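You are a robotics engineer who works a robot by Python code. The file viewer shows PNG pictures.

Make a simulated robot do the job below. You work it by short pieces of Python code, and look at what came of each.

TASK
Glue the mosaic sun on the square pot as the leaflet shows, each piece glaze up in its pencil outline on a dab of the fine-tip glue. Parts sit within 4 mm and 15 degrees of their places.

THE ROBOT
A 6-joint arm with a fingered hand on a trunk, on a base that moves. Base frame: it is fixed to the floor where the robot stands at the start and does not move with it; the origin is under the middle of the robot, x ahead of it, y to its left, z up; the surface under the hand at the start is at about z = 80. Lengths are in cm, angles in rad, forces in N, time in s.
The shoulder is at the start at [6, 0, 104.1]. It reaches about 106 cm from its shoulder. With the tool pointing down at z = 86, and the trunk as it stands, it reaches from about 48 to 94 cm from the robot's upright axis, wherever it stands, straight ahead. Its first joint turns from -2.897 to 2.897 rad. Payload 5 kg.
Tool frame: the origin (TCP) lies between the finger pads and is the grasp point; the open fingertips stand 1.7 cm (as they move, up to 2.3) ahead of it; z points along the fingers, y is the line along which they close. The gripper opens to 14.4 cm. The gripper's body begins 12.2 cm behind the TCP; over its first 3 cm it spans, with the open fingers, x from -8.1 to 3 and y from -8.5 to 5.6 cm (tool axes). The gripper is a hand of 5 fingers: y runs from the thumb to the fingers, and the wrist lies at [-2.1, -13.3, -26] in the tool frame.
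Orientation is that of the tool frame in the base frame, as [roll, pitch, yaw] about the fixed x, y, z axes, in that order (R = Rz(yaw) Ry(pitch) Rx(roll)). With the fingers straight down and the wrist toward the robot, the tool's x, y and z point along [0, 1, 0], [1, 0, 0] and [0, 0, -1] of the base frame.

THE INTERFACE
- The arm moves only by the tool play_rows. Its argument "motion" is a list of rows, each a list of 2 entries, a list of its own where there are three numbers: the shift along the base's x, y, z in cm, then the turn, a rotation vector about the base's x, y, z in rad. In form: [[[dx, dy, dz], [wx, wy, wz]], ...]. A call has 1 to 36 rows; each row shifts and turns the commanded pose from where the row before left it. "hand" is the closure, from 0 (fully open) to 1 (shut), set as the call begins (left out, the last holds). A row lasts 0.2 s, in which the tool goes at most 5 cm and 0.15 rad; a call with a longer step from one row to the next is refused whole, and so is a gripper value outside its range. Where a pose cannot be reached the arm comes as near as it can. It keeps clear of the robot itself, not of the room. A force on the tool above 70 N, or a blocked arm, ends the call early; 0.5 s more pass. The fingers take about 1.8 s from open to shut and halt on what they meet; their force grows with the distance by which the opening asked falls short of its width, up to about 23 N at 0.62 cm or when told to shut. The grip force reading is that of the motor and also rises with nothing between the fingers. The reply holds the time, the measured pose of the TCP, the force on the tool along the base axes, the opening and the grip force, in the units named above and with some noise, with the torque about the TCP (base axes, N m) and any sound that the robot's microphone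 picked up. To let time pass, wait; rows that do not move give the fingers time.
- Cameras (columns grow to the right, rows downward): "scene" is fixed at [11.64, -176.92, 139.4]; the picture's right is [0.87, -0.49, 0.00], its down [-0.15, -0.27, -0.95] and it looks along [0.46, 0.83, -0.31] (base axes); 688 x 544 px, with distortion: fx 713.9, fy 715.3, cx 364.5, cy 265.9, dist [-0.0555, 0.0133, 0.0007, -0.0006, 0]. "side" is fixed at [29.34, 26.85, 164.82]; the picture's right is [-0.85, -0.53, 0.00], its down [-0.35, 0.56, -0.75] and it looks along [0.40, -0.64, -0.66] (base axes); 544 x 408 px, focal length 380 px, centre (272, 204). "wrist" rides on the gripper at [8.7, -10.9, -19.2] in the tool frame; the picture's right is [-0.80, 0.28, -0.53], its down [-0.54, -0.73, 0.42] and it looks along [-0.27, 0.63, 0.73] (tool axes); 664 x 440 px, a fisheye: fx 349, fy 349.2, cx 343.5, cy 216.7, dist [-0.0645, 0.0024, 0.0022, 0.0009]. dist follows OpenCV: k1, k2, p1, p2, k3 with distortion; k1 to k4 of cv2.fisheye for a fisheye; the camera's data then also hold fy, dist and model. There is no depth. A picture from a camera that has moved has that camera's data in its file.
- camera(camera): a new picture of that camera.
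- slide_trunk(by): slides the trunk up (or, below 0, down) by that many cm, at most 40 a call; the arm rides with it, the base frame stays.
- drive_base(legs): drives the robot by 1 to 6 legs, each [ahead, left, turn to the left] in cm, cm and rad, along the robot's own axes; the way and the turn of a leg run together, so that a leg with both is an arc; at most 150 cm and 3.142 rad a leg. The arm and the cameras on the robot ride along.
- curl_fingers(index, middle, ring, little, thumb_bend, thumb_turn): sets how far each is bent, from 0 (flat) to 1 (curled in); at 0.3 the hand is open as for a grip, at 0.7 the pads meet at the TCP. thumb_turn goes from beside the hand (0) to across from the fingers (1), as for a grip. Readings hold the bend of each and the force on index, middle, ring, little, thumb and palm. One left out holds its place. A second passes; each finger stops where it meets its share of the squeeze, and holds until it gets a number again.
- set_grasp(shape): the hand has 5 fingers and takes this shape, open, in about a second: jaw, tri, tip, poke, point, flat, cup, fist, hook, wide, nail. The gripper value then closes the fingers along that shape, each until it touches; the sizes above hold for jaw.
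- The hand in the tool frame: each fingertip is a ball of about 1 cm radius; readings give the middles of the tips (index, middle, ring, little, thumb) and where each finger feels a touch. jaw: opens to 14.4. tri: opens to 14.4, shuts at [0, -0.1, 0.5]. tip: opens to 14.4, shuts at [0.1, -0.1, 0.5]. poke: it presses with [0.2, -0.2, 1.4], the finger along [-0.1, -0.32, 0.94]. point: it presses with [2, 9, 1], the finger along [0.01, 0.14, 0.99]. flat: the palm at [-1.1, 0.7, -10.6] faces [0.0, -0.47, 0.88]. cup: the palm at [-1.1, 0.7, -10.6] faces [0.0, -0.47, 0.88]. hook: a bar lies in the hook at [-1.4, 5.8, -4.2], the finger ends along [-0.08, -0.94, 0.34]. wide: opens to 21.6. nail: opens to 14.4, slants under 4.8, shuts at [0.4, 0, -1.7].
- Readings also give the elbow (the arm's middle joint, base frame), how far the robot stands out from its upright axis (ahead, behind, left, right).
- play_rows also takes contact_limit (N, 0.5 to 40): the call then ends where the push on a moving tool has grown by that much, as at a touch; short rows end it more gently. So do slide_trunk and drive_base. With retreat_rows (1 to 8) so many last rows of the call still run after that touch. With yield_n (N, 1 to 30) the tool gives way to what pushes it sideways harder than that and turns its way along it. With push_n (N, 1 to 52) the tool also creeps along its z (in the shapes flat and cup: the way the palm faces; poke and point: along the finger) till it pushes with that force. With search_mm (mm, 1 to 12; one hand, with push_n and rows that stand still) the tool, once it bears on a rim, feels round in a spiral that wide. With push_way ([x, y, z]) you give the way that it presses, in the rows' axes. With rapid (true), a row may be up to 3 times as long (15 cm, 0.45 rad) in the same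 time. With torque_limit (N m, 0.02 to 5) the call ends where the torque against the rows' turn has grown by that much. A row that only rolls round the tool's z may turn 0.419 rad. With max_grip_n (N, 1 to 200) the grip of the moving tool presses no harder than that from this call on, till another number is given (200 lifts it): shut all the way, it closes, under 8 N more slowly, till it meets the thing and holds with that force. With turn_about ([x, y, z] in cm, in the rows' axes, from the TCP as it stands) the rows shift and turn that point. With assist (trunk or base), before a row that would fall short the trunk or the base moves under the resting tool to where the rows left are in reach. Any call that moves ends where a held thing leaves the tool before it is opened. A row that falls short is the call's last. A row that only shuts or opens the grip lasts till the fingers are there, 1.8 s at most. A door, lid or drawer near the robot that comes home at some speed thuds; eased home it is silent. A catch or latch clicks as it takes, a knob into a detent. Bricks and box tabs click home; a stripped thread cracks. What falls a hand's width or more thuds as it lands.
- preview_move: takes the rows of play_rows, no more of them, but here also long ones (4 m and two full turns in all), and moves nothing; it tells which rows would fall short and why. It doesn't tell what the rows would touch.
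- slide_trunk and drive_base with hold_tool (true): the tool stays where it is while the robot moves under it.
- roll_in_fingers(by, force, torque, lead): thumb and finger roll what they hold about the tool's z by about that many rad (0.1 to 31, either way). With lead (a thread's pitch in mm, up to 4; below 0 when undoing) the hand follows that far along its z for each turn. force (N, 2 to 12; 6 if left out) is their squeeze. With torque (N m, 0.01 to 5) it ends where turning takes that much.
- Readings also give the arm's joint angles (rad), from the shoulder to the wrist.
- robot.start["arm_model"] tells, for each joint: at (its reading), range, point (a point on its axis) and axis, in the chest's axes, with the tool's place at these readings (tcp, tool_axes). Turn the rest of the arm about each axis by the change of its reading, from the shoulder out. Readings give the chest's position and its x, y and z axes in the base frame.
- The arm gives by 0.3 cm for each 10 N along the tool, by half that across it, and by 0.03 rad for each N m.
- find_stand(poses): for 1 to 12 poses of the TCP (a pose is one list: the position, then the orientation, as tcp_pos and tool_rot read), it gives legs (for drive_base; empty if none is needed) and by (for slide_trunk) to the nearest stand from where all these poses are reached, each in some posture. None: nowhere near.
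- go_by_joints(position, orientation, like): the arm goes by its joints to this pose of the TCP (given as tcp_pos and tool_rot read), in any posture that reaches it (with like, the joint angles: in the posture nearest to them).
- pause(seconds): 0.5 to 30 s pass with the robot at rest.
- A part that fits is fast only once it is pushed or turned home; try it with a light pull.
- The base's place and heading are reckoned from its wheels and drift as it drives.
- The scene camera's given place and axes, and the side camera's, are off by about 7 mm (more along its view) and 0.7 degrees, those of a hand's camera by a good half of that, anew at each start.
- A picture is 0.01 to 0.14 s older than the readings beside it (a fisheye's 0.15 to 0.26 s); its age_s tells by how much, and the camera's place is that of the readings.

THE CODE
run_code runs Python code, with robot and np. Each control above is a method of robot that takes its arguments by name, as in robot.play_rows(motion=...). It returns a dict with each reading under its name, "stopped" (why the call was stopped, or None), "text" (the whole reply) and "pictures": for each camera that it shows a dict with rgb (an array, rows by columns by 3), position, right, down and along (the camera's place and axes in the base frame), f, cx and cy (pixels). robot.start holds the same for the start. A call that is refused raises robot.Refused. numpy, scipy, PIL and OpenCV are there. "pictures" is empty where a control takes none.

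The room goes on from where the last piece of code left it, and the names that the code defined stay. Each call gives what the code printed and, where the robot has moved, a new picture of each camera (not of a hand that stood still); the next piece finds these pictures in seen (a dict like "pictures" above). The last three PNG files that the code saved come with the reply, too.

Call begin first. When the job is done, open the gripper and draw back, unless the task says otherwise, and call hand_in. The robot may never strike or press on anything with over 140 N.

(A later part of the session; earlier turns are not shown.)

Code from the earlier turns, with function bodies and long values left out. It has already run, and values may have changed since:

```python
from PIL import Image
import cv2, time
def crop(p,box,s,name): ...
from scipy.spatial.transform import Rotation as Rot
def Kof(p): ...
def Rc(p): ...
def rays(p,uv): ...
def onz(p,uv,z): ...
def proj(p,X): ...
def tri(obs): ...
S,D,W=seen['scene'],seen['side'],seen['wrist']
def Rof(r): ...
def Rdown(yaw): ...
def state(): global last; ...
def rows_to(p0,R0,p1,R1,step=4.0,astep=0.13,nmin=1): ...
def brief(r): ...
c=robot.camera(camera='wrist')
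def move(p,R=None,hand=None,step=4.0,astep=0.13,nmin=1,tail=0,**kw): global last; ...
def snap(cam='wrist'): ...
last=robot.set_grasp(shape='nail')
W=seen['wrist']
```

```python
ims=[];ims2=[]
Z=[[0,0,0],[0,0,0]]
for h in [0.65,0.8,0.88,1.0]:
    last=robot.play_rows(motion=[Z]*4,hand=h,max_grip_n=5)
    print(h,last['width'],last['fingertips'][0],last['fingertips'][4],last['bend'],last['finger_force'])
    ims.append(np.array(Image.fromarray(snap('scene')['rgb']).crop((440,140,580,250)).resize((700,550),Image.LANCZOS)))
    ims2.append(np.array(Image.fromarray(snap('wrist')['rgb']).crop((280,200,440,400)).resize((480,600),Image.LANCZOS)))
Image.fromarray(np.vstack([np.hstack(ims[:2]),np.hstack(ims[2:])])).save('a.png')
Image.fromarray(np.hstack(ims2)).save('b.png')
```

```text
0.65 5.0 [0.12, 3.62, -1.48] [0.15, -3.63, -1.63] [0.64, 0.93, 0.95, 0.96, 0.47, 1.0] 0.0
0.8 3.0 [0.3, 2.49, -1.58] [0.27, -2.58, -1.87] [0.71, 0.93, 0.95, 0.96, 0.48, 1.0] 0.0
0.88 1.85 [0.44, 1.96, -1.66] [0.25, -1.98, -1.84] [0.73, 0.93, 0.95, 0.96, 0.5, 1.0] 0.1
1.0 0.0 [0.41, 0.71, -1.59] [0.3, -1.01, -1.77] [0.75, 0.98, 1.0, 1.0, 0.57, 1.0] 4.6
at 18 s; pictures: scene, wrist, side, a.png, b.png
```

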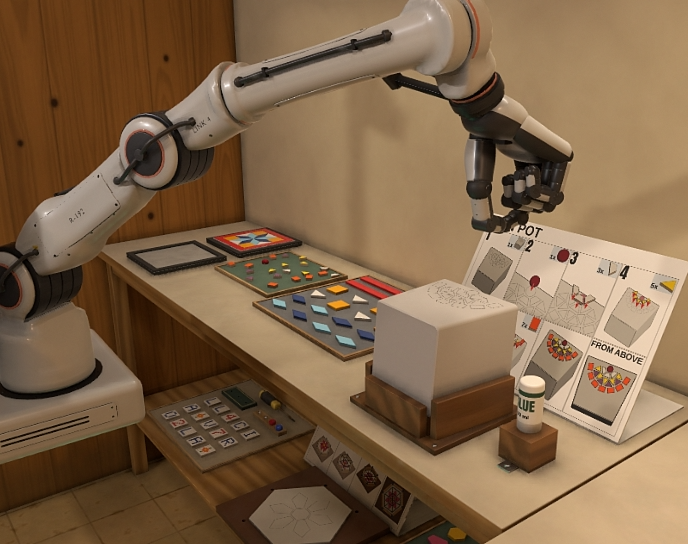

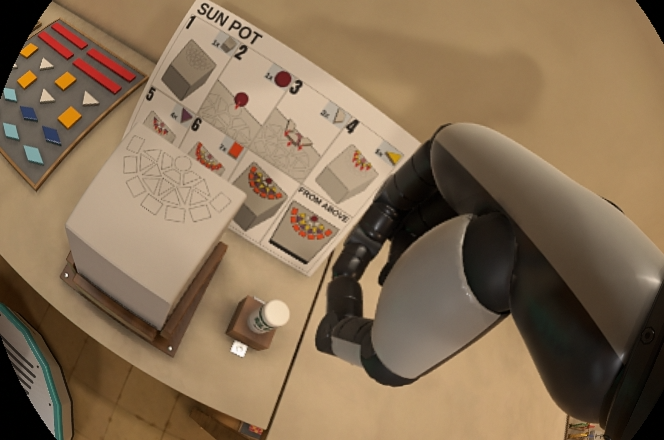

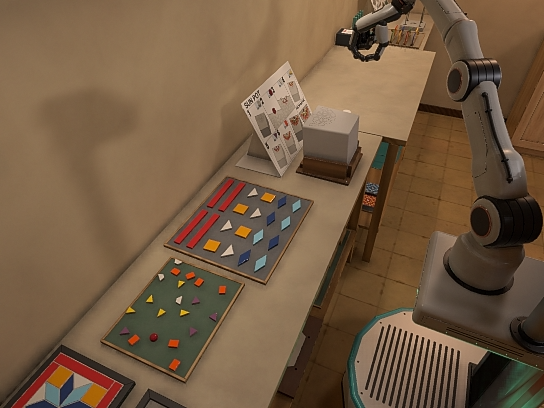

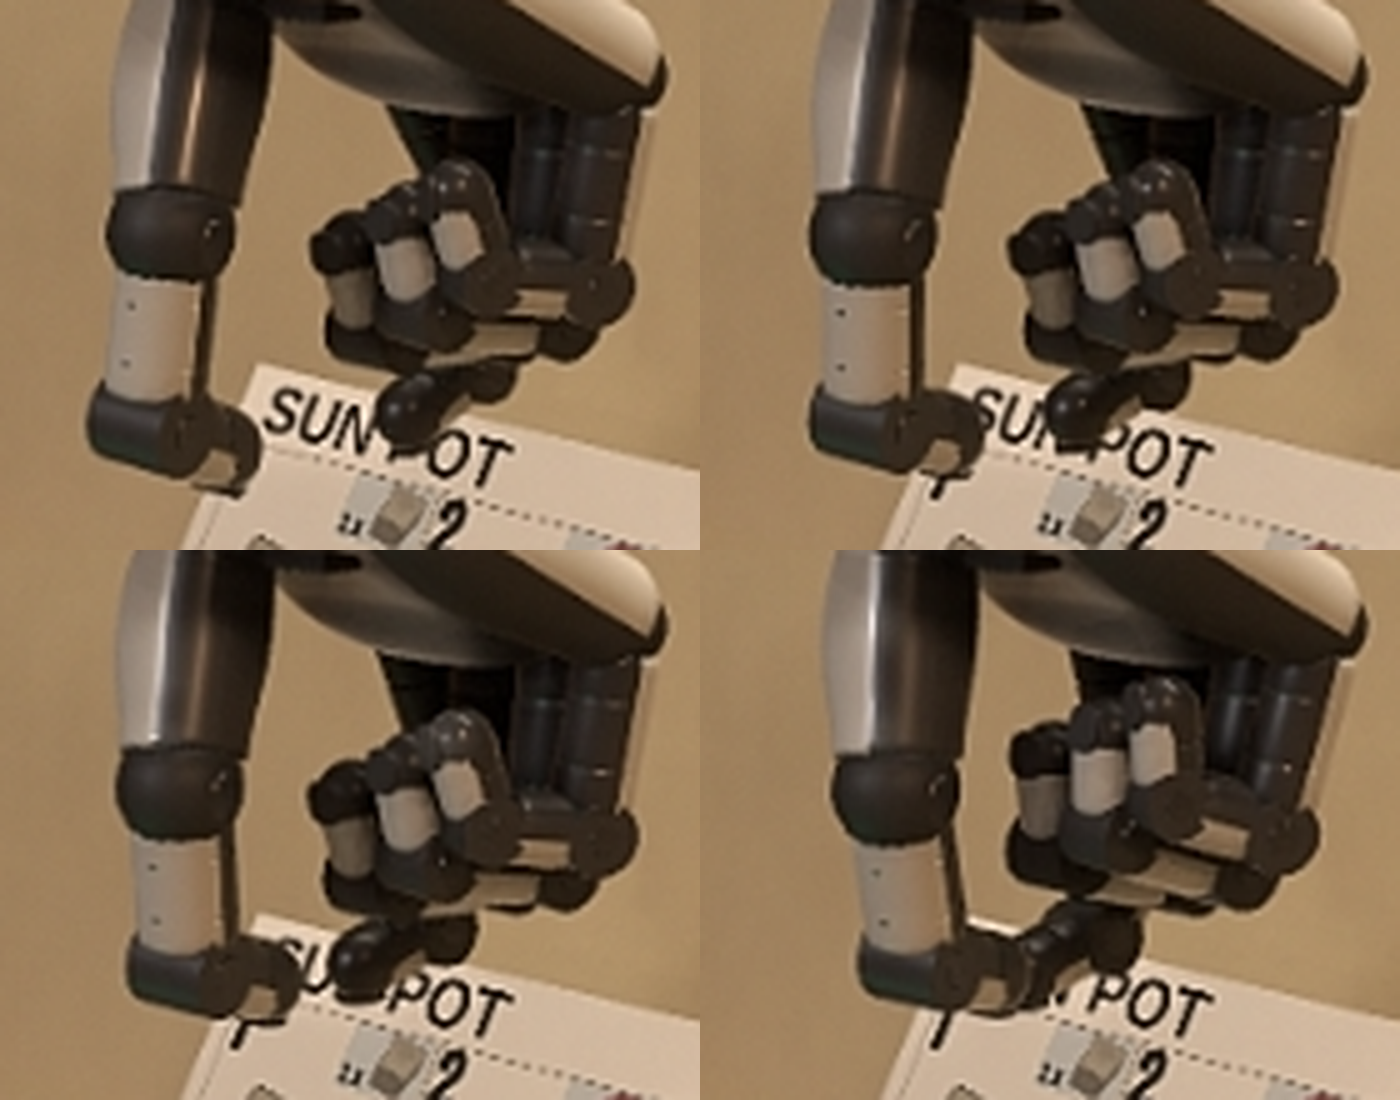

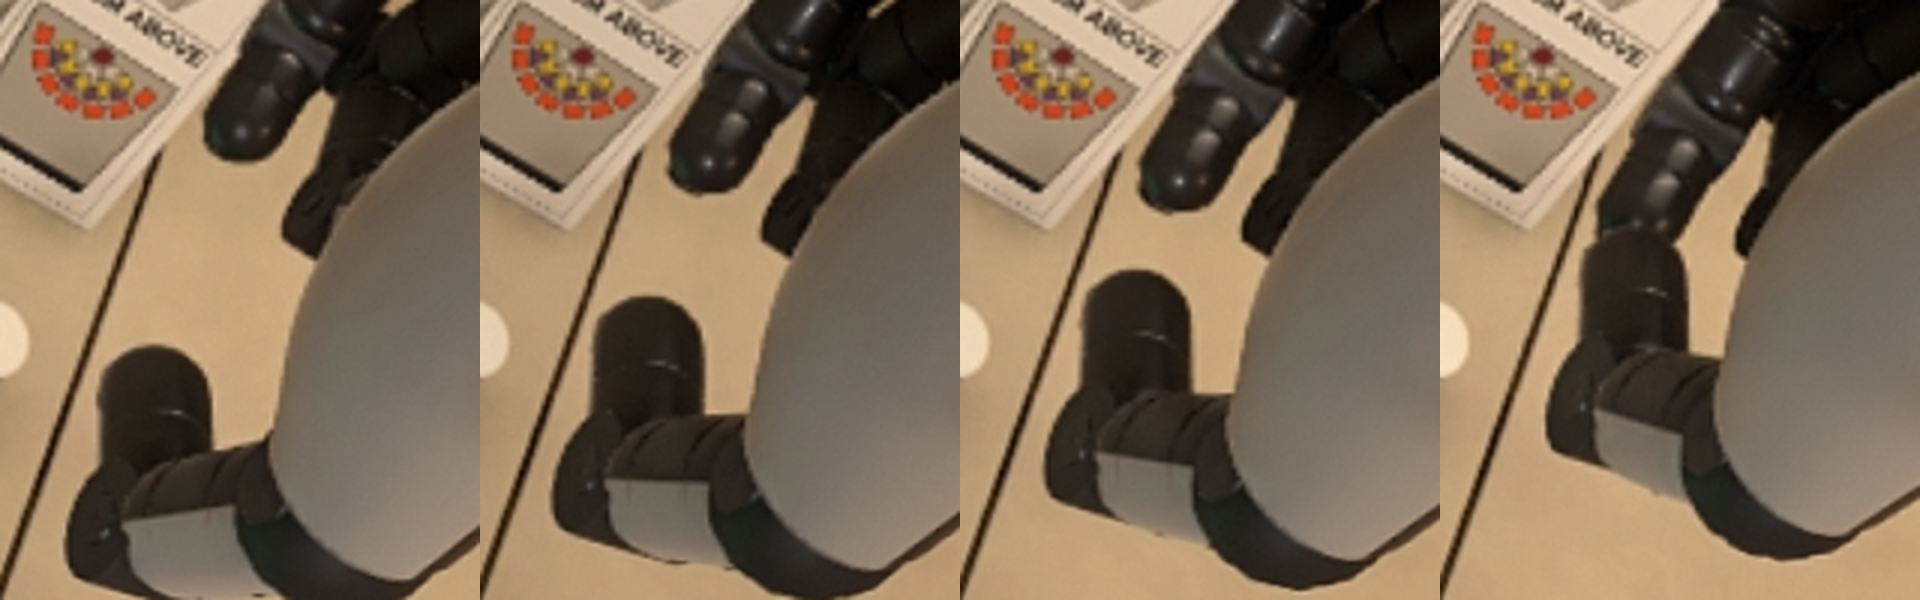

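```python
W=seen['wrist']
TH=0.12
def uv(X):
    X=np.array(X,float); c,s=np.cos(TH),np.sin(TH); Y=X.copy(); Y[...,0]=c*X[...,0]+s*X[...,1]; Y[...,1]=-s*X[...,0]+c*X[...,1]; return Y
def xy(U):
    X=np.array(U,float); c,s=np.cos(TH),np.sin(TH); Y=X.copy(); Y[...,0]=c*X[...,0]-s*X[...,1]; Y[...,1]=s*X[...,0]+c*X[...,1]; return Y
print('edge',uv(onz(W,[(267,429),(190,397),(100,340),(30,272)],80)))
print('wall',uv(onz(W,[(100,38),(160,75)],80)))
print('red outline',uv(onz(W,[(182,163),(134,144),(219,202),(151,204)],97.5)))
print('glue',uv(onz(W,[(276,313)],91.6)))
AM=robot.start['arm_model']
JI=[0,1,3,4,5,6]
def fk(q):
    T=np.eye(4)
    for i in JI:
        a=np.array(AM['axis'][i]);a/=np.linalg.norm(a);p=np.array(AM['point'][i])
        Rr=Rot.from_rotvec(a*(q[i]-AM['at'][i])).as_matrix()
        M=np.eye(4);M[:3,:3]=Rr;M[:3,3]=p-Rr@p;T=T@M
    return T[:3,:3]@np.array(AM['tcp'])+T[:3,3], T[:3,:3]@np.array(AM['tool_axes']).T
p,R=fk(last['joint angles']); C=np.array(last['chest axes']).T
print(C@p+last['chest position'],last['tcp_pos'])
move([62,-85,114],Rdown(0.12),hand=0.8); print(last['text'])
```

```text
edge [[  48.799 -123.417   80.   ]
 [  48.403 -110.397   80.   ]
 [  48.557  -94.618   80.   ]
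 [  49.599  -78.698   80.   ]]
wall [[ 97.127 -49.561  80.   ]
 [ 97.668 -71.481  80.   ]]
red outline [[  71.306  -94.197   97.5  ]
 [  69.509  -87.457   97.5  ]
 [  69.715 -100.897   97.5  ]
 [  64.415  -94.328   97.5  ]]
glue [[  63.639 -114.404   91.6  ]]
[  71.714 -103.936  114.058] [71.72, -103.87, 114.12]
clock: 20.4
tcp_pos: [62.21, -85.19, 113.91]
tool_rot: [-3.141, 0.0, 1.697]
force: [0.7, -0.3, 0.6]
ft_torque: [0.04, 0.01, 0.01]
width: 2.93
finger_force: 0.2
shape: nail
bend: [0.71, 0.93, 0.95, 0.96, 0.48, 1.0]
finger forces: [0.1, 0.1, 0.0, 0.1, 0.0, 0.0]
fingertips: [[0.33, 2.53, -1.62], [-1.2, -0.49, -6.74], [-3.5, -1.04, -7.89], [-5.1, -1.21, -8.68], [0.3, -2.65, -1.77]]
joint angles: [0.92, 0.044, 0.0, 1.604, 0.183, 1.339, -1.452]
elbow: [20.55, -59.28, 138.95]
joints allow a turn about the tool's z of: [2.793, -1.222]
trunk travel left (down, up): [-45.0, 14.0]
robot x, y, heading: [10.9, -56.03, 0.12]
stands out: [56.1, 31.9, 31.9, 43.8]
chest position: [10.85, -56.11, 104.05]
chest axes: [[0.9931, 0.1173, -0.0004], [-0.1173, 0.9931, 0.0005], [0.0005, -0.0005, 1.0]]
at 20 s; pictures: scene, wrist, side
```

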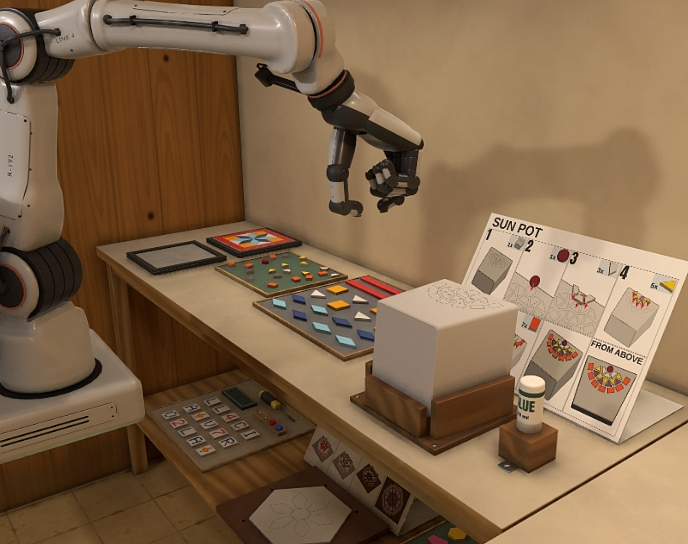

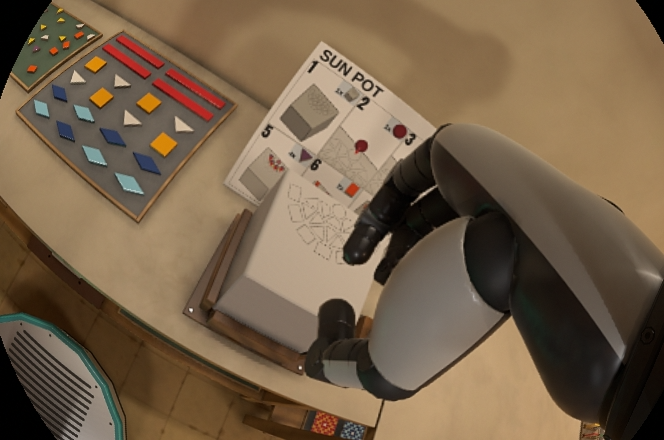

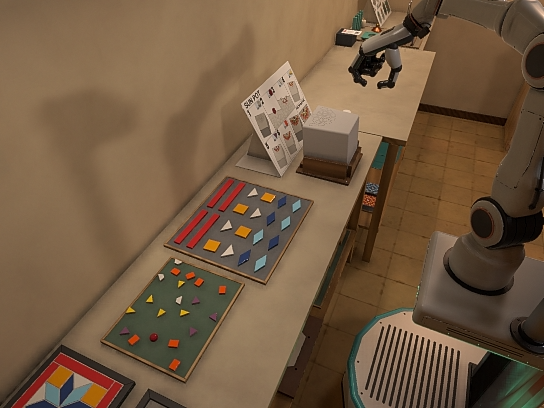

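```python
from scipy.optimize import least_squares
RNG=np.array(AM['range'])
AX=[np.array(AM['axis'][i])/max(1e-9,np.linalg.norm(AM['axis'][i])) for i in range(7)]
PT=[np.array(AM['point'][i]) for i in range(7)]
TA=np.array(AM['tool_axes']).T
def rodr(a,t):
    K=np.array([[0,-a[2],a[1]],[a[2],0,-a[0]],[-a[1],a[0],0]]); return np.eye(3)+np.sin(t)*K+(1-np.cos(t))*K@K
def fkj(q):
    R=np.eye(3);t=np.zeros(3);ax=[];pt=[]
    for i in JI:
        ax.append(R@AX[i]);pt.append(R@PT[i]+t)
        Rr=rodr(AX[i],q[i]-AM['at'][i]); t=t+R@(PT[i]-Rr@PT[i]); R=R@Rr
    p=R@np.array(AM['tcp'])+t
    J=np.array([np.r_[np.cross(a,p-b),a*30] for a,b in zip(ax,pt)]).T
    return p,R@TA,J
def ik(p,R,q0,it=40):
    q=np.array(q0,float)
    for k in range(it):
        pp,RR,J=fkj(q); e=np.r_[p-pp,30*Rot.from_matrix(R@RR.T).as_rotvec()]
        if np.linalg.norm(e)<0.02: break
        dq=J.T@np.linalg.solve(J@J.T+0.5*np.eye(6),e); m=np.abs(dq).max()
        if m>0.3: dq*=0.3/m
        q[JI]+=dq; q=np.clip(q,RNG[:,0],RNG[:,1]); q[3]=max(q[3],0.45)
    return q,np.linalg.norm(e)
def yawrange(U,stand,zc):
    p=np.array([U[0]-stand[0],U[1]-stand[1],U[2]-zc]); Rz=Rot.from_euler('z',-stand[2]).as_matrix(); p=Rz@p
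    a0=np.arctan2(p[1],p[0]); q0=np.array([-a0,0.3,0,1.4,0,1.0,0.])
    q0,e=ik(p,Rdown(a0),q0,80)
    if e>0.1: return None
    out=[]
    for sg in (-1,1):
        q=q0.copy();a=a0
        for k in range(36):
            q2,e=ik(p,Rdown(a+sg*0.1),q)
            if e>0.1: break
            q=q2;a+=sg*0.1
        out.append(round(float(np.degrees(a+stand[2]))))
    return out,q0.round(2)
pts={'pot c':(70,-94,98),'pot c hi':(70,-94,104),'pot R':(70,-101,103),'glue':(63.6,-114.4,89),'glue hi':(63.6,-114.4,104),'tray nn':(68,-28,80),'tray fn':(88,-29,80),'tray nf':(68,-4,80),'tray ff':(87,-5,80),'tray c':(78,-16,80)}
for st in [(12,-48,0),(12,-52,0)]:
  for zc in (110,116):
    print(st,zc)
    for k,U in pts.items(): print('   ',k,yawrange(U,st,zc))
```

```text
(12, -48, 0) 110
    pot c ([-159, 53], array([ 0.77,  0.44,  0.  ,  1.64,  0.02,  0.5 , -0.35]))
    pot c hi ([-153, 48], array([ 0.77,  0.38,  0.  ,  1.57, -0.05,  0.64, -0.35]))
    pot R ([-134, 26], array([ 0.84,  0.52,  0.  ,  1.38, -0.07,  0.69, -0.35]))
    glue ([-127, -1], array([ 1.01,  0.85,  0.  ,  1.19,  0.  ,  0.53, -0.34]))
    glue hi ([-115, -12], array([ 1.01,  0.73,  0.  ,  1.03, -0.14,  0.86, -0.37]))
    tray nn ([-78, 226], array([-0.34,  0.43,  0.  ,  2.24,  0.04, -0.19,  0.06]))
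    tray fn ([-89, 106], array([-0.23,  0.78,  0.  ,  1.58,  0.01,  0.15, -0.1 ]))
    tray nf ([-94, 158], array([-0.69,  0.66,  0.  ,  1.81, -0.57,  0.04,  0.57]))
    tray ff ([-39, 81], array([-0.53,  1.  ,  0.  ,  1.17, -0.12,  0.38, -0.06]))
    tray c ([-100, 140], array([-0.46,  0.68,  0.  ,  1.76, -0.1 ,  0.06,  0.08]))
(12, -48, 0) 116
    pot c ([-159, 59], array([ 0.77,  0.51,  0.  ,  1.68,  0.12,  0.36, -0.37]))
    pot c hi ([-159, 53], array([ 0.77,  0.44,  0.  ,  1.64,  0.02,  0.5 , -0.35]))
    pot R ([-140, 32], array([ 0.84,  0.58,  0.  ,  1.45, -0.01,  0.55, -0.34]))
    glue ([-127, -1], array([ 1.01,  0.94,  0.  ,  1.2 ,  0.07,  0.42, -0.35]))
    glue hi ([-121, -6], array([ 1.01,  0.76,  0.  ,  1.12, -0.08,  0.72, -0.35]))
    tray nn ([-83, 226], array([-0.34,  0.59,  0.  ,  2.21,  0.08, -0.35,  0.09]))
    tray fn ([-89, 100], array([-0.23,  0.9 ,  0.  ,  1.55,  0.16,  0.05, -0.19]))
    tray nf ([-54, 158], array([-0.7 ,  0.78,  0.  ,  1.79,  0.26, -0.09, -0.19]))
    tray ff ([-33, 81], array([-0.53,  1.11,  0.  ,  1.14, -0.1 ,  0.3 , -0.04]))
    tray c ([-60, 135], array([-0.46,  0.81,  0.  ,  1.73,  0.14, -0.05, -0.1 ]))
(12, -52, 0) 110
    pot c ([-168, 73], array([ 0.73,  0.37,  0.  ,  1.74,  0.05,  0.46, -0.35]))
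    pot c hi ([-162, 61], array([ 0.73,  0.31,  0.  ,  1.67, -0.03,  0.61, -0.35]))
    pot R ([-143, 40], array([ 0.8 ,  0.44,  0.  ,  1.5 , -0.05,  0.65, -0.35]))
    glue ([-142, 13], array([ 0.98,  0.76,  0.  ,  1.36,  0.06,  0.45, -0.35]))
    glue hi ([-131, 1], array([ 0.98,  0.61,  0.  ,  1.22, -0.1 ,  0.78, -0.37]))
    tray nn ([-74, 229], array([-0.41,  0.45,  0.  ,  2.19,  0.06, -0.17,  0.03]))
    tray fn ([-81, 103], array([-0.29,  0.8 ,  0.  ,  1.54, -0.02,  0.18, -0.08]))
    tray nf ([-80, 149], array([-0.74,  0.71,  0.  ,  1.71, -0.26,  0.09,  0.24]))
    tray ff ([-25, 78], array([-0.57,  1.07,  0.  ,  1.04, -0.14,  0.45, -0.08]))
    tray c ([-86, 132], array([-0.51,  0.72,  0.  ,  1.69, -0.11,  0.1 ,  0.07]))
(12, -52, 0) 116
    pot c ([-173, 73], array([ 0.73,  0.45,  0.  ,  1.78,  0.16,  0.32, -0.39]))
    pot c hi ([-168, 73], array([ 0.73,  0.37,  0.  ,  1.74,  0.05,  0.46, -0.35]))
    pot R ([-149, 46], array([ 0.8 ,  0.5 ,  0.  ,  1.57,  0.02,  0.5 , -0.34]))
    glue ([-142, 13], array([ 0.98,  0.85,  0.  ,  1.37,  0.14,  0.33, -0.38]))
    glue hi ([-136, 7], array([ 0.98,  0.66,  0.  ,  1.3 , -0.04,  0.64, -0.35]))
    tray nn ([-74, 229], array([-0.41,  0.61,  0.  ,  2.16,  0.09, -0.31,  0.07]))
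    tray fn ([-81, 97], array([-0.29,  0.92,  0.  ,  1.51,  0.04,  0.08, -0.09]))
    tray nf ([-45, 144], array([-0.74,  0.83,  0.  ,  1.69,  0.71, -0.03, -0.67]))
    tray ff ([-19, 72], array([-0.57,  1.17,  0.  ,  1.  , -0.12,  0.37, -0.06]))
    tray c ([-57, 126], array([-0.51,  0.84,  0.  ,  1.66,  0.72, -0.01, -0.7 ]))
at 20 s; pictures: none, as the robot has not moved
```

```python
last=robot.drive_base(legs=[[7.5,7.5,0]]); print(last['text'])
last=robot.slide_trunk(by=4); print(last['text'])
```

```text
clock: 21.9
tcp_pos: [68.39, -76.77, 113.92]
tool_rot: [-3.141, 0.0, 1.697]
force: [0.3, 0.4, 0.2]
ft_torque: [-0.02, 0.03, 0.04]
width: 2.94
finger_force: 0.1
shape: nail
bend: [0.71, 0.93, 0.95, 0.96, 0.48, 1.0]
finger forces: [0.0, 0.1, 0.1, 0.0, 0.0, 0.0]
fingertips: [[0.33, 2.53, -1.62], [-1.2, -0.49, -6.74], [-3.5, -1.04, -7.89], [-5.1, -1.21, -8.68], [0.3, -2.65, -1.77]]
joint angles: [0.92, 0.044, 0.0, 1.604, 0.183, 1.339, -1.452]
elbow: [26.9, -51.12, 139.59]
trunk travel left (down, up): [-45.0, 14.0]
robot x, y, heading: [17.29, -47.84, 0.119]
stands out: [56.1, 31.9, 31.9, 43.8]
chest position: [17.13, -47.94, 104.07]
chest axes: [[0.9931, 0.1173, -0.0005], [-0.1173, 0.9931, 0.0005], [0.0006, -0.0004, 1.0]]
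clock: 23.1
tcp_pos: [68.41, -76.89, 117.99]
tool_rot: [-3.141, 0.0, 1.697]
force: [-0.3, -0.4, -0.2]
ft_torque: [0.0, -0.01, -0.02]
width: 2.94
finger_force: 0.1
shape: nail
bend: [0.71, 0.93, 0.95, 0.96, 0.48, 1.0]
finger forces: [0.0, 0.0, 0.0, 0.0, 0.0, 0.1]
fingertips: [[0.33, 2.53, -1.62], [-1.2, -0.49, -6.74], [-3.5, -1.04, -7.89], [-5.1, -1.21, -8.68], [0.3, -2.65, -1.77]]
joint angles: [0.918, 0.042, 0.0, 1.606, 0.182, 1.34, -1.45]
elbow: [26.45, -50.89, 143.02]
trunk travel left (down, up): [-49.0, 10.0]
robot x, y, heading: [17.3, -47.83, 0.119]
stands out: [56.0, 31.9, 31.9, 43.7]
chest position: [16.96, -47.88, 107.99]
chest axes: [[0.9931, 0.1173, -0.0004], [-0.1173, 0.9931, 0.0005], [0.0005, -0.0004, 1.0]]
at 23 s; pictures: scene, wrist, side
```

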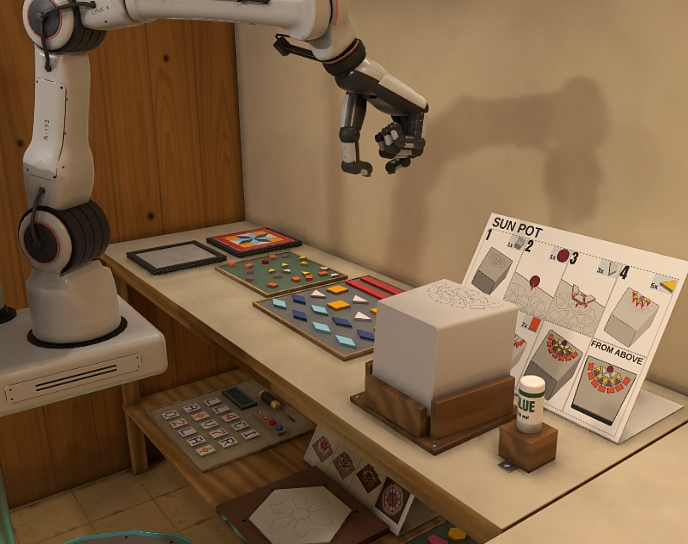

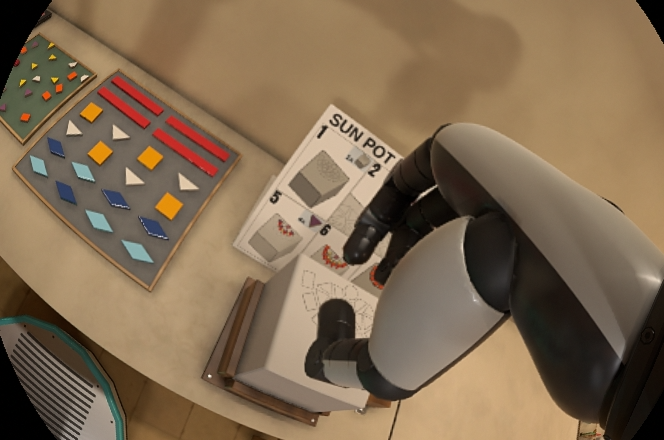

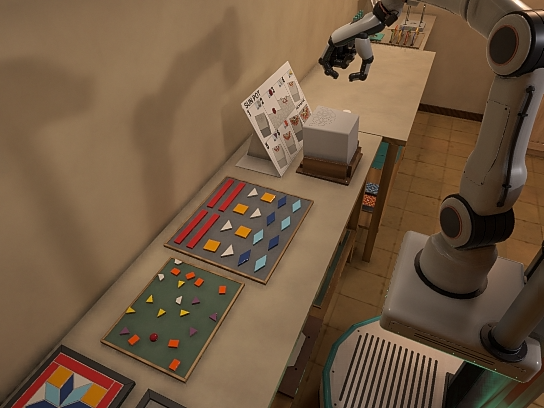

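```python
def yawof(r):
    R=Rof(r); return np.arctan2(R[1,1],R[0,1])
def check(p0,R0,p1,R1,q=None,n=None):
    C=np.array(last['chest axes']).T; c=np.array(last['chest position'])
    q=np.array(last['joint angles']) if q is None else q
    w=Rot.from_matrix(R1@R0.T).as_rotvec(); d=np.array(p1)-p0
    n=int(max(2,np.linalg.norm(d)/3,np.linalg.norm(w)/0.1)); worst=0;m5=9
    for i in range(1,n+1):
        q,e=ik(C.T@(p0+d*i/n-c),C.T@Rot.from_rotvec(w*i/n).as_matrix()@R0,q); worst=max(worst,e); m5=min(m5,abs(q[5]))
    return worst,m5,q
def goto(p,R=None,tol=0.04,it=2,hand=None,chk=True,**kw):
    global last
    p=np.array(p,float)
    if R is None: R=Rof(last)
    if chk:
        e,m5,q=check(np.array(last['tcp_pos']),Rof(last),p,R)
        if e>0.15: raise RuntimeError(f'unreachable {e} {q}')
    move(p,R,hand=hand,**kw)
    if last['stopped']: raise RuntimeError('stopped '+str(last['stopped']))
    for k in range(it):
        ep=np.linalg.norm(p-last['tcp_pos']); er=np.linalg.norm(Rot.from_matrix(R@Rof(last).T).as_rotvec())
        if ep<tol and er<0.004: break
        move(p,R,tail=1)
        if last['stopped']: raise RuntimeError('stopped '+str(last['stopped']))
    return last
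def view(wait=0.5):
    global last
    last=robot.pause(seconds=wait); p=snap('wrist'); p['tcp']=np.array(last['tcp_pos']); p['R']=Rof(last); p['tips']=np.array(last['fingertips']); p['width']=last['width']; p['q']=last['joint angles']; p['t']=last['clock']
    return p
PC=xy([68,-94.3,97.5]); print(PC)
CV=[]
for yaw,off,z in [(10,(9,0),108),(0,(8,2),102),(-30,(8,-3),102),(-30,(8,4),110),(-60,(8,1),102),(-60,(4,6),106),(-90,(8,1),102),(-120,(8,1),103),(-90,(12,-4),108)]:
    R=Rdown(np.radians(yaw)); p=PC-R@np.array([off[0],off[1],0]); p[2]=z
    print(yaw,uv(p))
    try:
        goto(p,R,it=1)
    except RuntimeError as e:
        print(e); continue
    v=view(); CV.append(v); brief(last); print(last['joint angles'],last['chest position'])
def sheet(ims,cols,name):
    ims=list(ims)
    while len(ims)%cols: ims.append(np.zeros_like(ims[0]))
    Image.fromarray(np.vstack([np.hstack(ims[i:i+cols]) for i in range(0,len(ims),cols)])).save(name)
sheet([v['rgb'] for v in CV],3,'a.png')
```

```text
[ 78.8   -85.481  97.5  ]
10 [  68.491 -103.287  108.   ]
t 26.4 p [ 80.2  -94.4  108.02] rot [-3.138  0.005  1.746] F [0.1, 1.0, -0.2] w 2.94 gf 0.1 stop None
[0.976, 0.744, 0.0, 0.855, 0.157, 1.459, -1.567] [17.1, -47.96, 108.04]
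0 [  65.057 -102.003  102.   ]
t 28.2 p [ 76.64 -93.41 101.97] rot [3.138 0.001 1.574] F [-0.6, -0.2, -0.3] w 2.94 gf 0.1 stop None
[0.993, 0.571, 0.0, 1.283, 0.318, 1.096, -1.459] [17.08, -47.95, 108.04]
-30 [  65.599 -102.5    102.   ]
t 30.8 p [ 77.39 -93.81 102.07] rot [-3.134  0.001  1.051] F [-1.0, 0.1, 0.4] w 2.94 gf 0.1 stop None
[0.902, 0.461, 0.0, 1.445, 0.077, 0.731, -0.621] [17.08, -47.93, 108.04]
-30 [ 60.    -98.299 110.   ]
t 32.8 p [ 71.36 -90.41 109.96] rot [-3.14   0.001  1.051] F [-0.5, 0.3, -0.2] w 2.94 gf 0.1 stop None
[0.939, 0.222, 0.0, 1.583, 0.047, 0.85, -0.668] [17.05, -47.91, 108.04]
-60 [ 60.25  -96.522 102.   ]
t 35.4 p [ 71.44 -88.54 101.93] rot [-3.14  -0.001  0.528] F [-0.4, 0.3, -0.3] w 2.94 gf 0.1 stop None
[0.778, 0.222, 0.0, 1.784, -0.597, 0.661, 0.508] [17.06, -47.9, 108.04]
-60 [ 61.965 -90.353 106.   ]
t 37.7 p [ 72.41 -82.29 105.93] rot [ 3.141 -0.001  0.524] F [-1.1, 0.1, -0.7] w 2.94 gf 0.1 stop None
[0.66, 0.113, 0.0, 1.815, -0.684, 0.796, 0.586] [17.11, -47.8, 108.05]
-90 [ 60.177 -92.349 102.   ]
t 40.4 p [ 70.87 -84.7  102.2 ] rot [-3.139 -0.002  0.007] F [-0.1, 0.0, 0.8] w 2.94 gf 0.1 stop None
[0.602, 0.25, 0.0, 1.738, -1.011, 1.108, 1.145] [17.12, -47.8, 108.05]
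-120 [ 62.201 -88.699 103.   ]
t 42.8 p [ 72.45 -80.64 103.01] rot [-3.138 -0.001 -0.519] F [0.3, -0.1, 0.1] w 2.94 gf 0.1 stop None
[0.485, 0.417, 0.0, 1.485, -1.15, 1.667, 1.389] [17.15, -47.79, 108.05]
-90 [ 55.607 -96.835 108.   ]
t 45.2 p [ 66.88 -89.36 107.87] rot [ 3.137 -0.004 -0.002] F [0.3, 0.6, -0.9] w 2.94 gf 0.1 stop None
[0.721, 0.182, 0.0, 1.682, -0.955, 1.143, 0.948] [17.1, -47.81, 108.05]
at 45 s; pictures: scene, wrist, side, a.png
```

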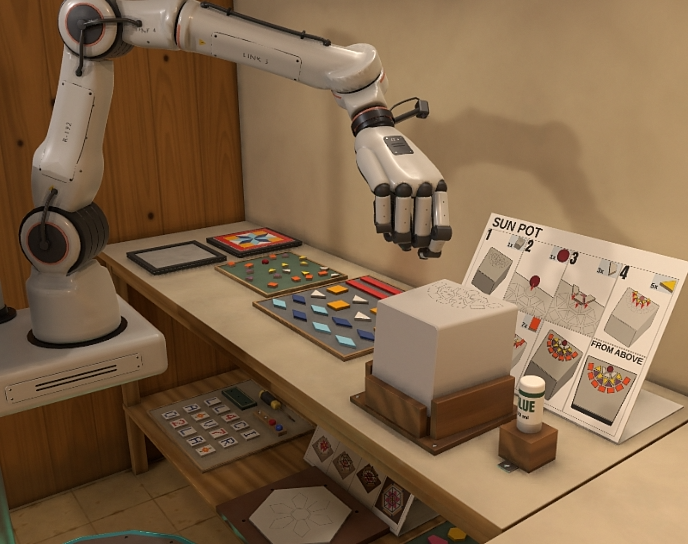

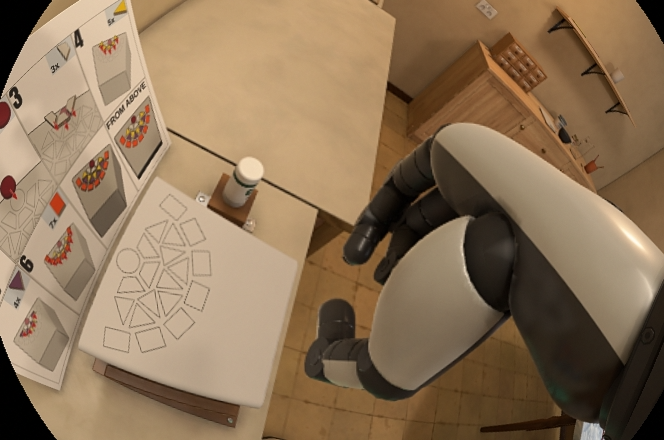

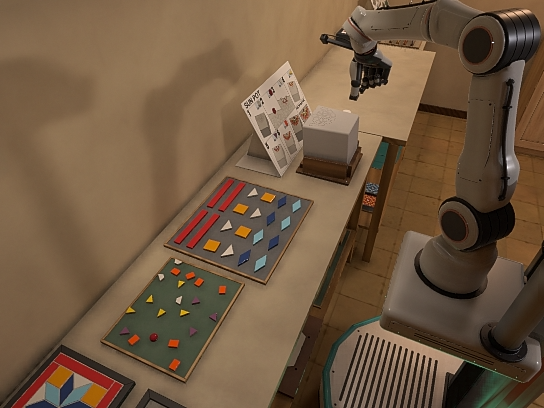

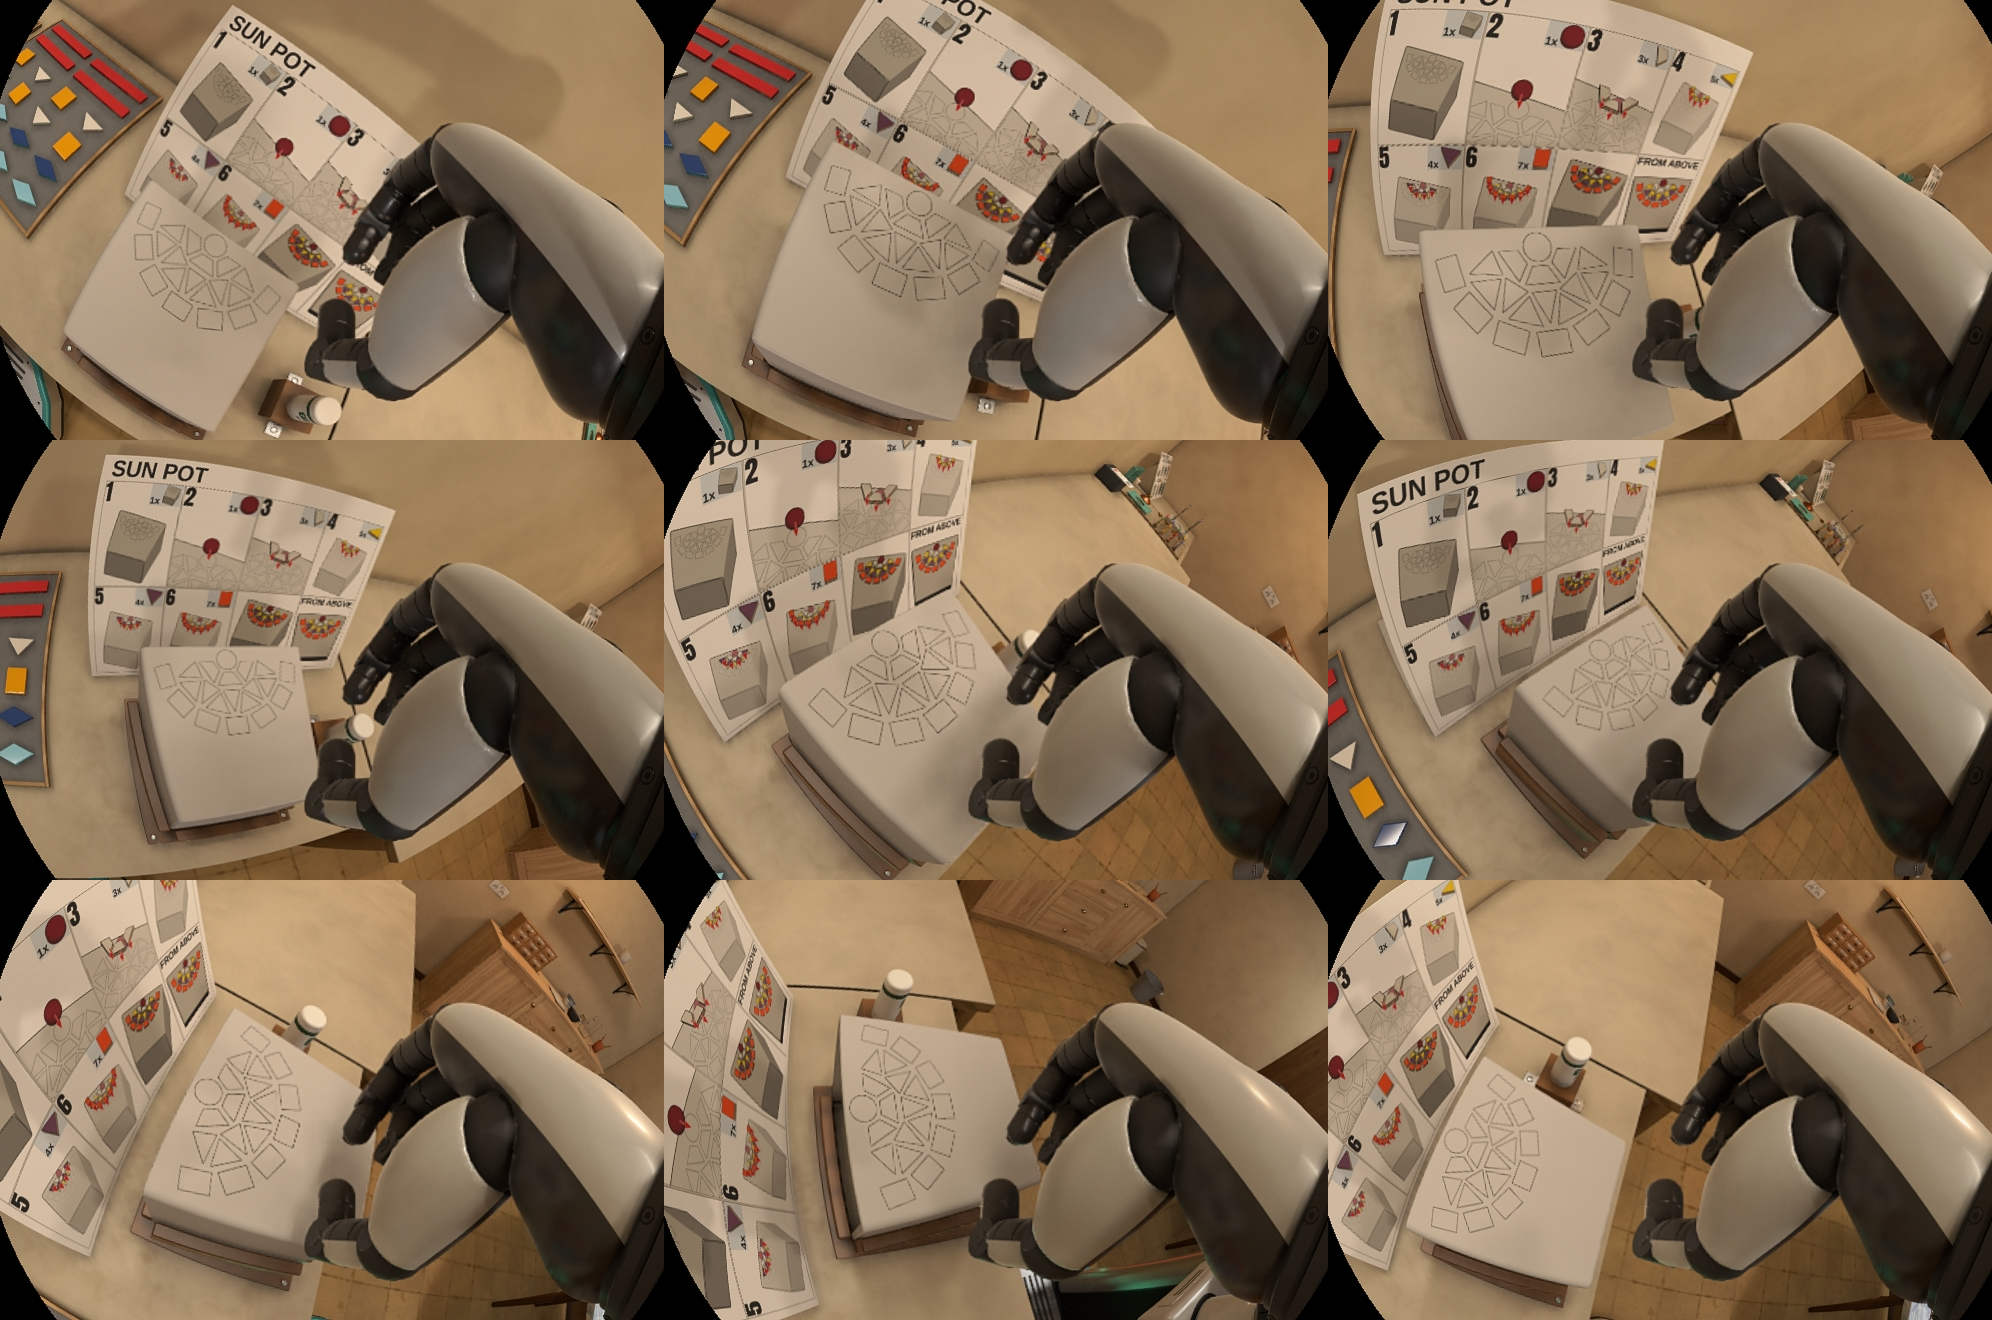

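```python
import pickle
for v in CV:
    print(v['R'].T@(v['position']-v['tcp']), Rot.from_matrix(v['R'].T@Rc(v)).as_rotvec())
MP=np.mean([v['R'].T@(v['position']-v['tcp']) for v in CV],0)
MR=Rot.from_matrix([v['R'].T@Rc(v) for v in CV]).mean().as_matrix()
def rect(p,c,half,z,res=0.02,slope=(0,0),interp=cv2.INTER_CUBIC):
    # top view, up = +u (away from robot), left = +v ; c in uv
    if np.isscalar(half): half=(half,half)
    nu=int(round(2*half[0]/res)); nv=int(round(2*half[1]/res))
    U=c[0]+half[0]-(np.arange(nu)+.5)*res; V=c[1]+half[1]-(np.arange(nv)+.5)*res
    UU,VV=np.meshgrid(U,V,indexing='ij')
    X=xy(np.stack([UU,VV,z+slope[0]*(UU-c[0])+slope[1]*(VV-c[1])],-1).reshape(-1,3))
    px=proj(p,X).astype(np.float32).reshape(nu,nv,2)
    return cv2.remap(p['rgb'],px[...,0],px[...,1],interp)
sheet([rect(v,(67.5,-94.3),(6,8.5),97.5,0.03) for v in CV],3,'a.png')
```

```text
[  8.673 -10.764 -19.045] [-0.612  0.803  2.483]
[  8.705 -10.624 -18.967] [-0.611  0.8    2.483]
[  8.767 -10.784 -18.997] [-0.613  0.802  2.485]
[  8.834 -10.915 -19.071] [-0.611  0.804  2.483]
[  8.814 -10.784 -19.014] [-0.611  0.802  2.484]
[  8.848 -10.71  -19.118] [-0.614  0.802  2.481]
[  9.054 -10.917 -19.034] [-0.614  0.799  2.482]
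[  8.928 -10.985 -19.042] [-0.609  0.802  2.483]
[  8.955 -10.64  -19.223] [-0.612  0.8    2.484]
at 45 s; pictures: a.png
```

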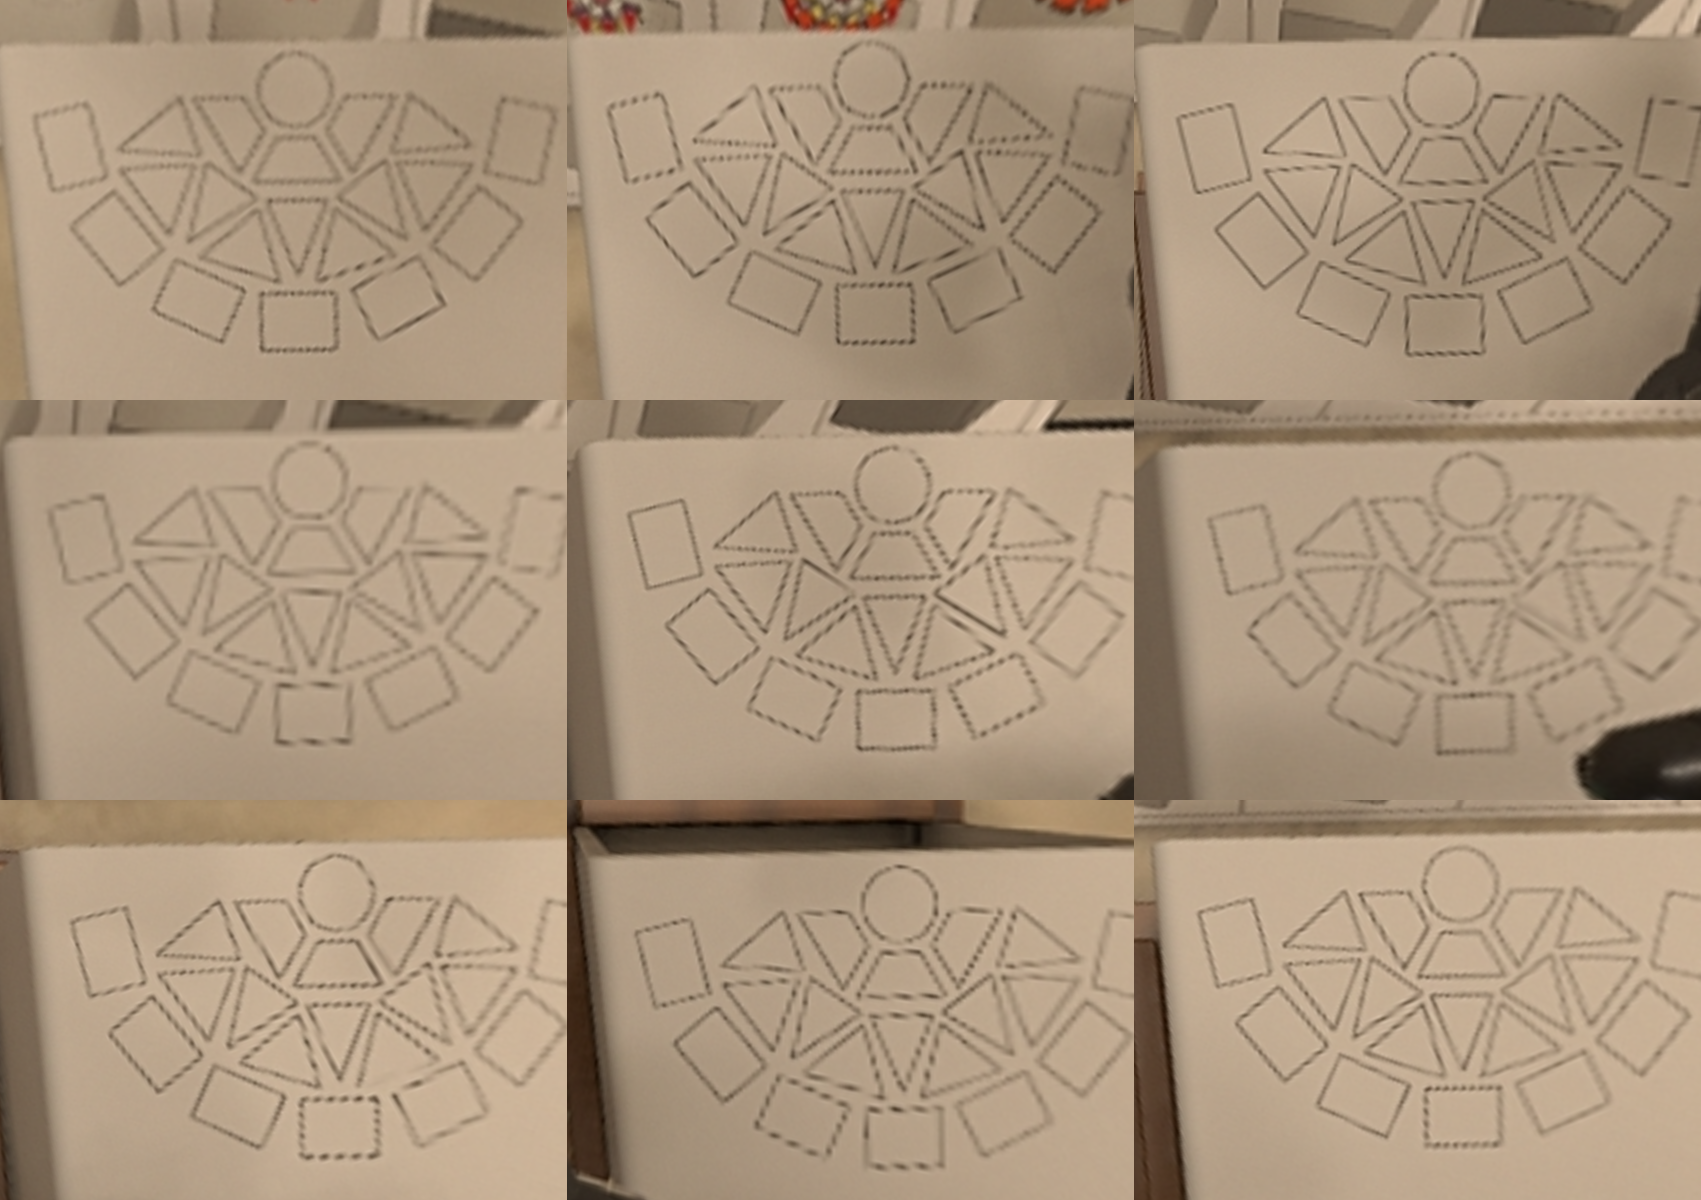

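```python
from scipy.ndimage import map_coordinates, gaussian_filter
raw={'W1':[(193,98),(243,98),(262,132),(238,172)],'W2':[(275,137),(316,137),(340,182),(253,182)],'W3':[(347,97),(395,96),(354,170),(329,132)],
'Y1':[(120,150),(181,97),(198,156)],'Y2':[(208,163),(254,200),(190,238)],'Y3':[(267,200),(327,200),(298,274)],'Y4':[(338,198),(385,160),(402,236)],'Y5':[(410,95),(470,147),(394,152)],
'P1':[(121,168),(196,165),(170,238)],'P2':[(261,210),(278,282),(200,258)],'P3':[(334,207),(396,255),(318,281)],'P4':[(398,161),(472,163),(424,232)],
'O1':[(34,116),(89,102),(106,179),(51,190)],'O2':[(70,229),(115,191),(163,248),(119,285)],'O3':[(175,260),(244,287),(225,342),(153,311)],'O4':[(260,293),(337,293),(337,351),(261,351)],'O5':[(353,286),(422,256),(444,308),(376,340)],'O6':[(434,245),(479,186),(522,223),(477,281)],'O7':[(501,97),(556,108),(543,184),(486,172)]}
for k,pp in raw.items():
    a=(np.array(pp)-[295,88])*0.03; c=a.mean(0); ang=np.arctan2(c[0],c[1]); er=np.array([np.sin(ang),np.cos(ang)]); et=np.array([np.cos(ang),-np.sin(ang)])
    print(k,round(np.degrees(ang),1),np.c_[a@er,a@et].round(2).tolist())
```

```text
W1 -58.8 [[2.77, -1.33], [1.49, -0.55], [1.53, 0.62], [2.77, 1.27]]
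W2 0.8 [[1.46, -0.62], [1.48, 0.61], [2.84, 1.31], [2.8, -1.3]]
W3 59.7 [[1.48, 0.55], [2.71, 1.3], [2.77, -1.23], [1.55, -0.63]]
Y1 -70.2 [[5.57, -0.03], [3.31, -0.9], [3.43, 0.93]]
Y2 -34.7 [[3.34, -0.87], [3.46, 0.9], [5.49, -0.03]]
Y3 1.0 [[3.35, -0.9], [3.38, 0.9], [5.58, -0.01]]
Y4 36.0 [[3.43, -0.9], [3.33, 0.91], [5.48, -0.02]]
Y5 71.5 [[3.34, 0.89], [5.54, -0.01], [3.43, -0.88]]
P1 -52.4 [[5.6, -1.29], [3.76, 0.02], [5.72, 1.27]]
P2 -16.7 [[3.8, 0.08], [5.72, 1.19], [5.7, -1.26]]
P3 18.8 [[3.76, -0.04], [5.72, 1.25], [5.7, -1.21]]
P4 54.5 [[3.79, 0.01], [5.63, 1.25], [5.66, -1.27]]
O1 -75.4 [[7.79, -1.17], [6.09, -1.15], [6.18, 1.21], [7.86, 1.11]]
O2 -49.9 [[7.89, -1.12], [6.12, -1.12], [6.12, 1.12], [7.85, 1.12]]
O3 -24.3 [[6.18, -1.16], [6.07, 1.06], [7.81, 1.22], [7.85, -1.13]]
O4 0.9 [[6.13, -1.15], [6.17, 1.16], [7.91, 1.13], [7.87, -1.15]]
O5 26.3 [[6.1, -1.08], [6.21, 1.18], [7.9, 1.08], [7.85, -1.18]]
O6 51.5 [[6.2, -1.09], [6.15, 1.14], [7.85, 1.07], [7.88, -1.13]]
O7 77.0 [[6.08, 1.13], [7.76, 1.18], [7.9, -1.13], [6.15, -1.17]]
at 45 s; pictures: none, as the robot has not moved
```

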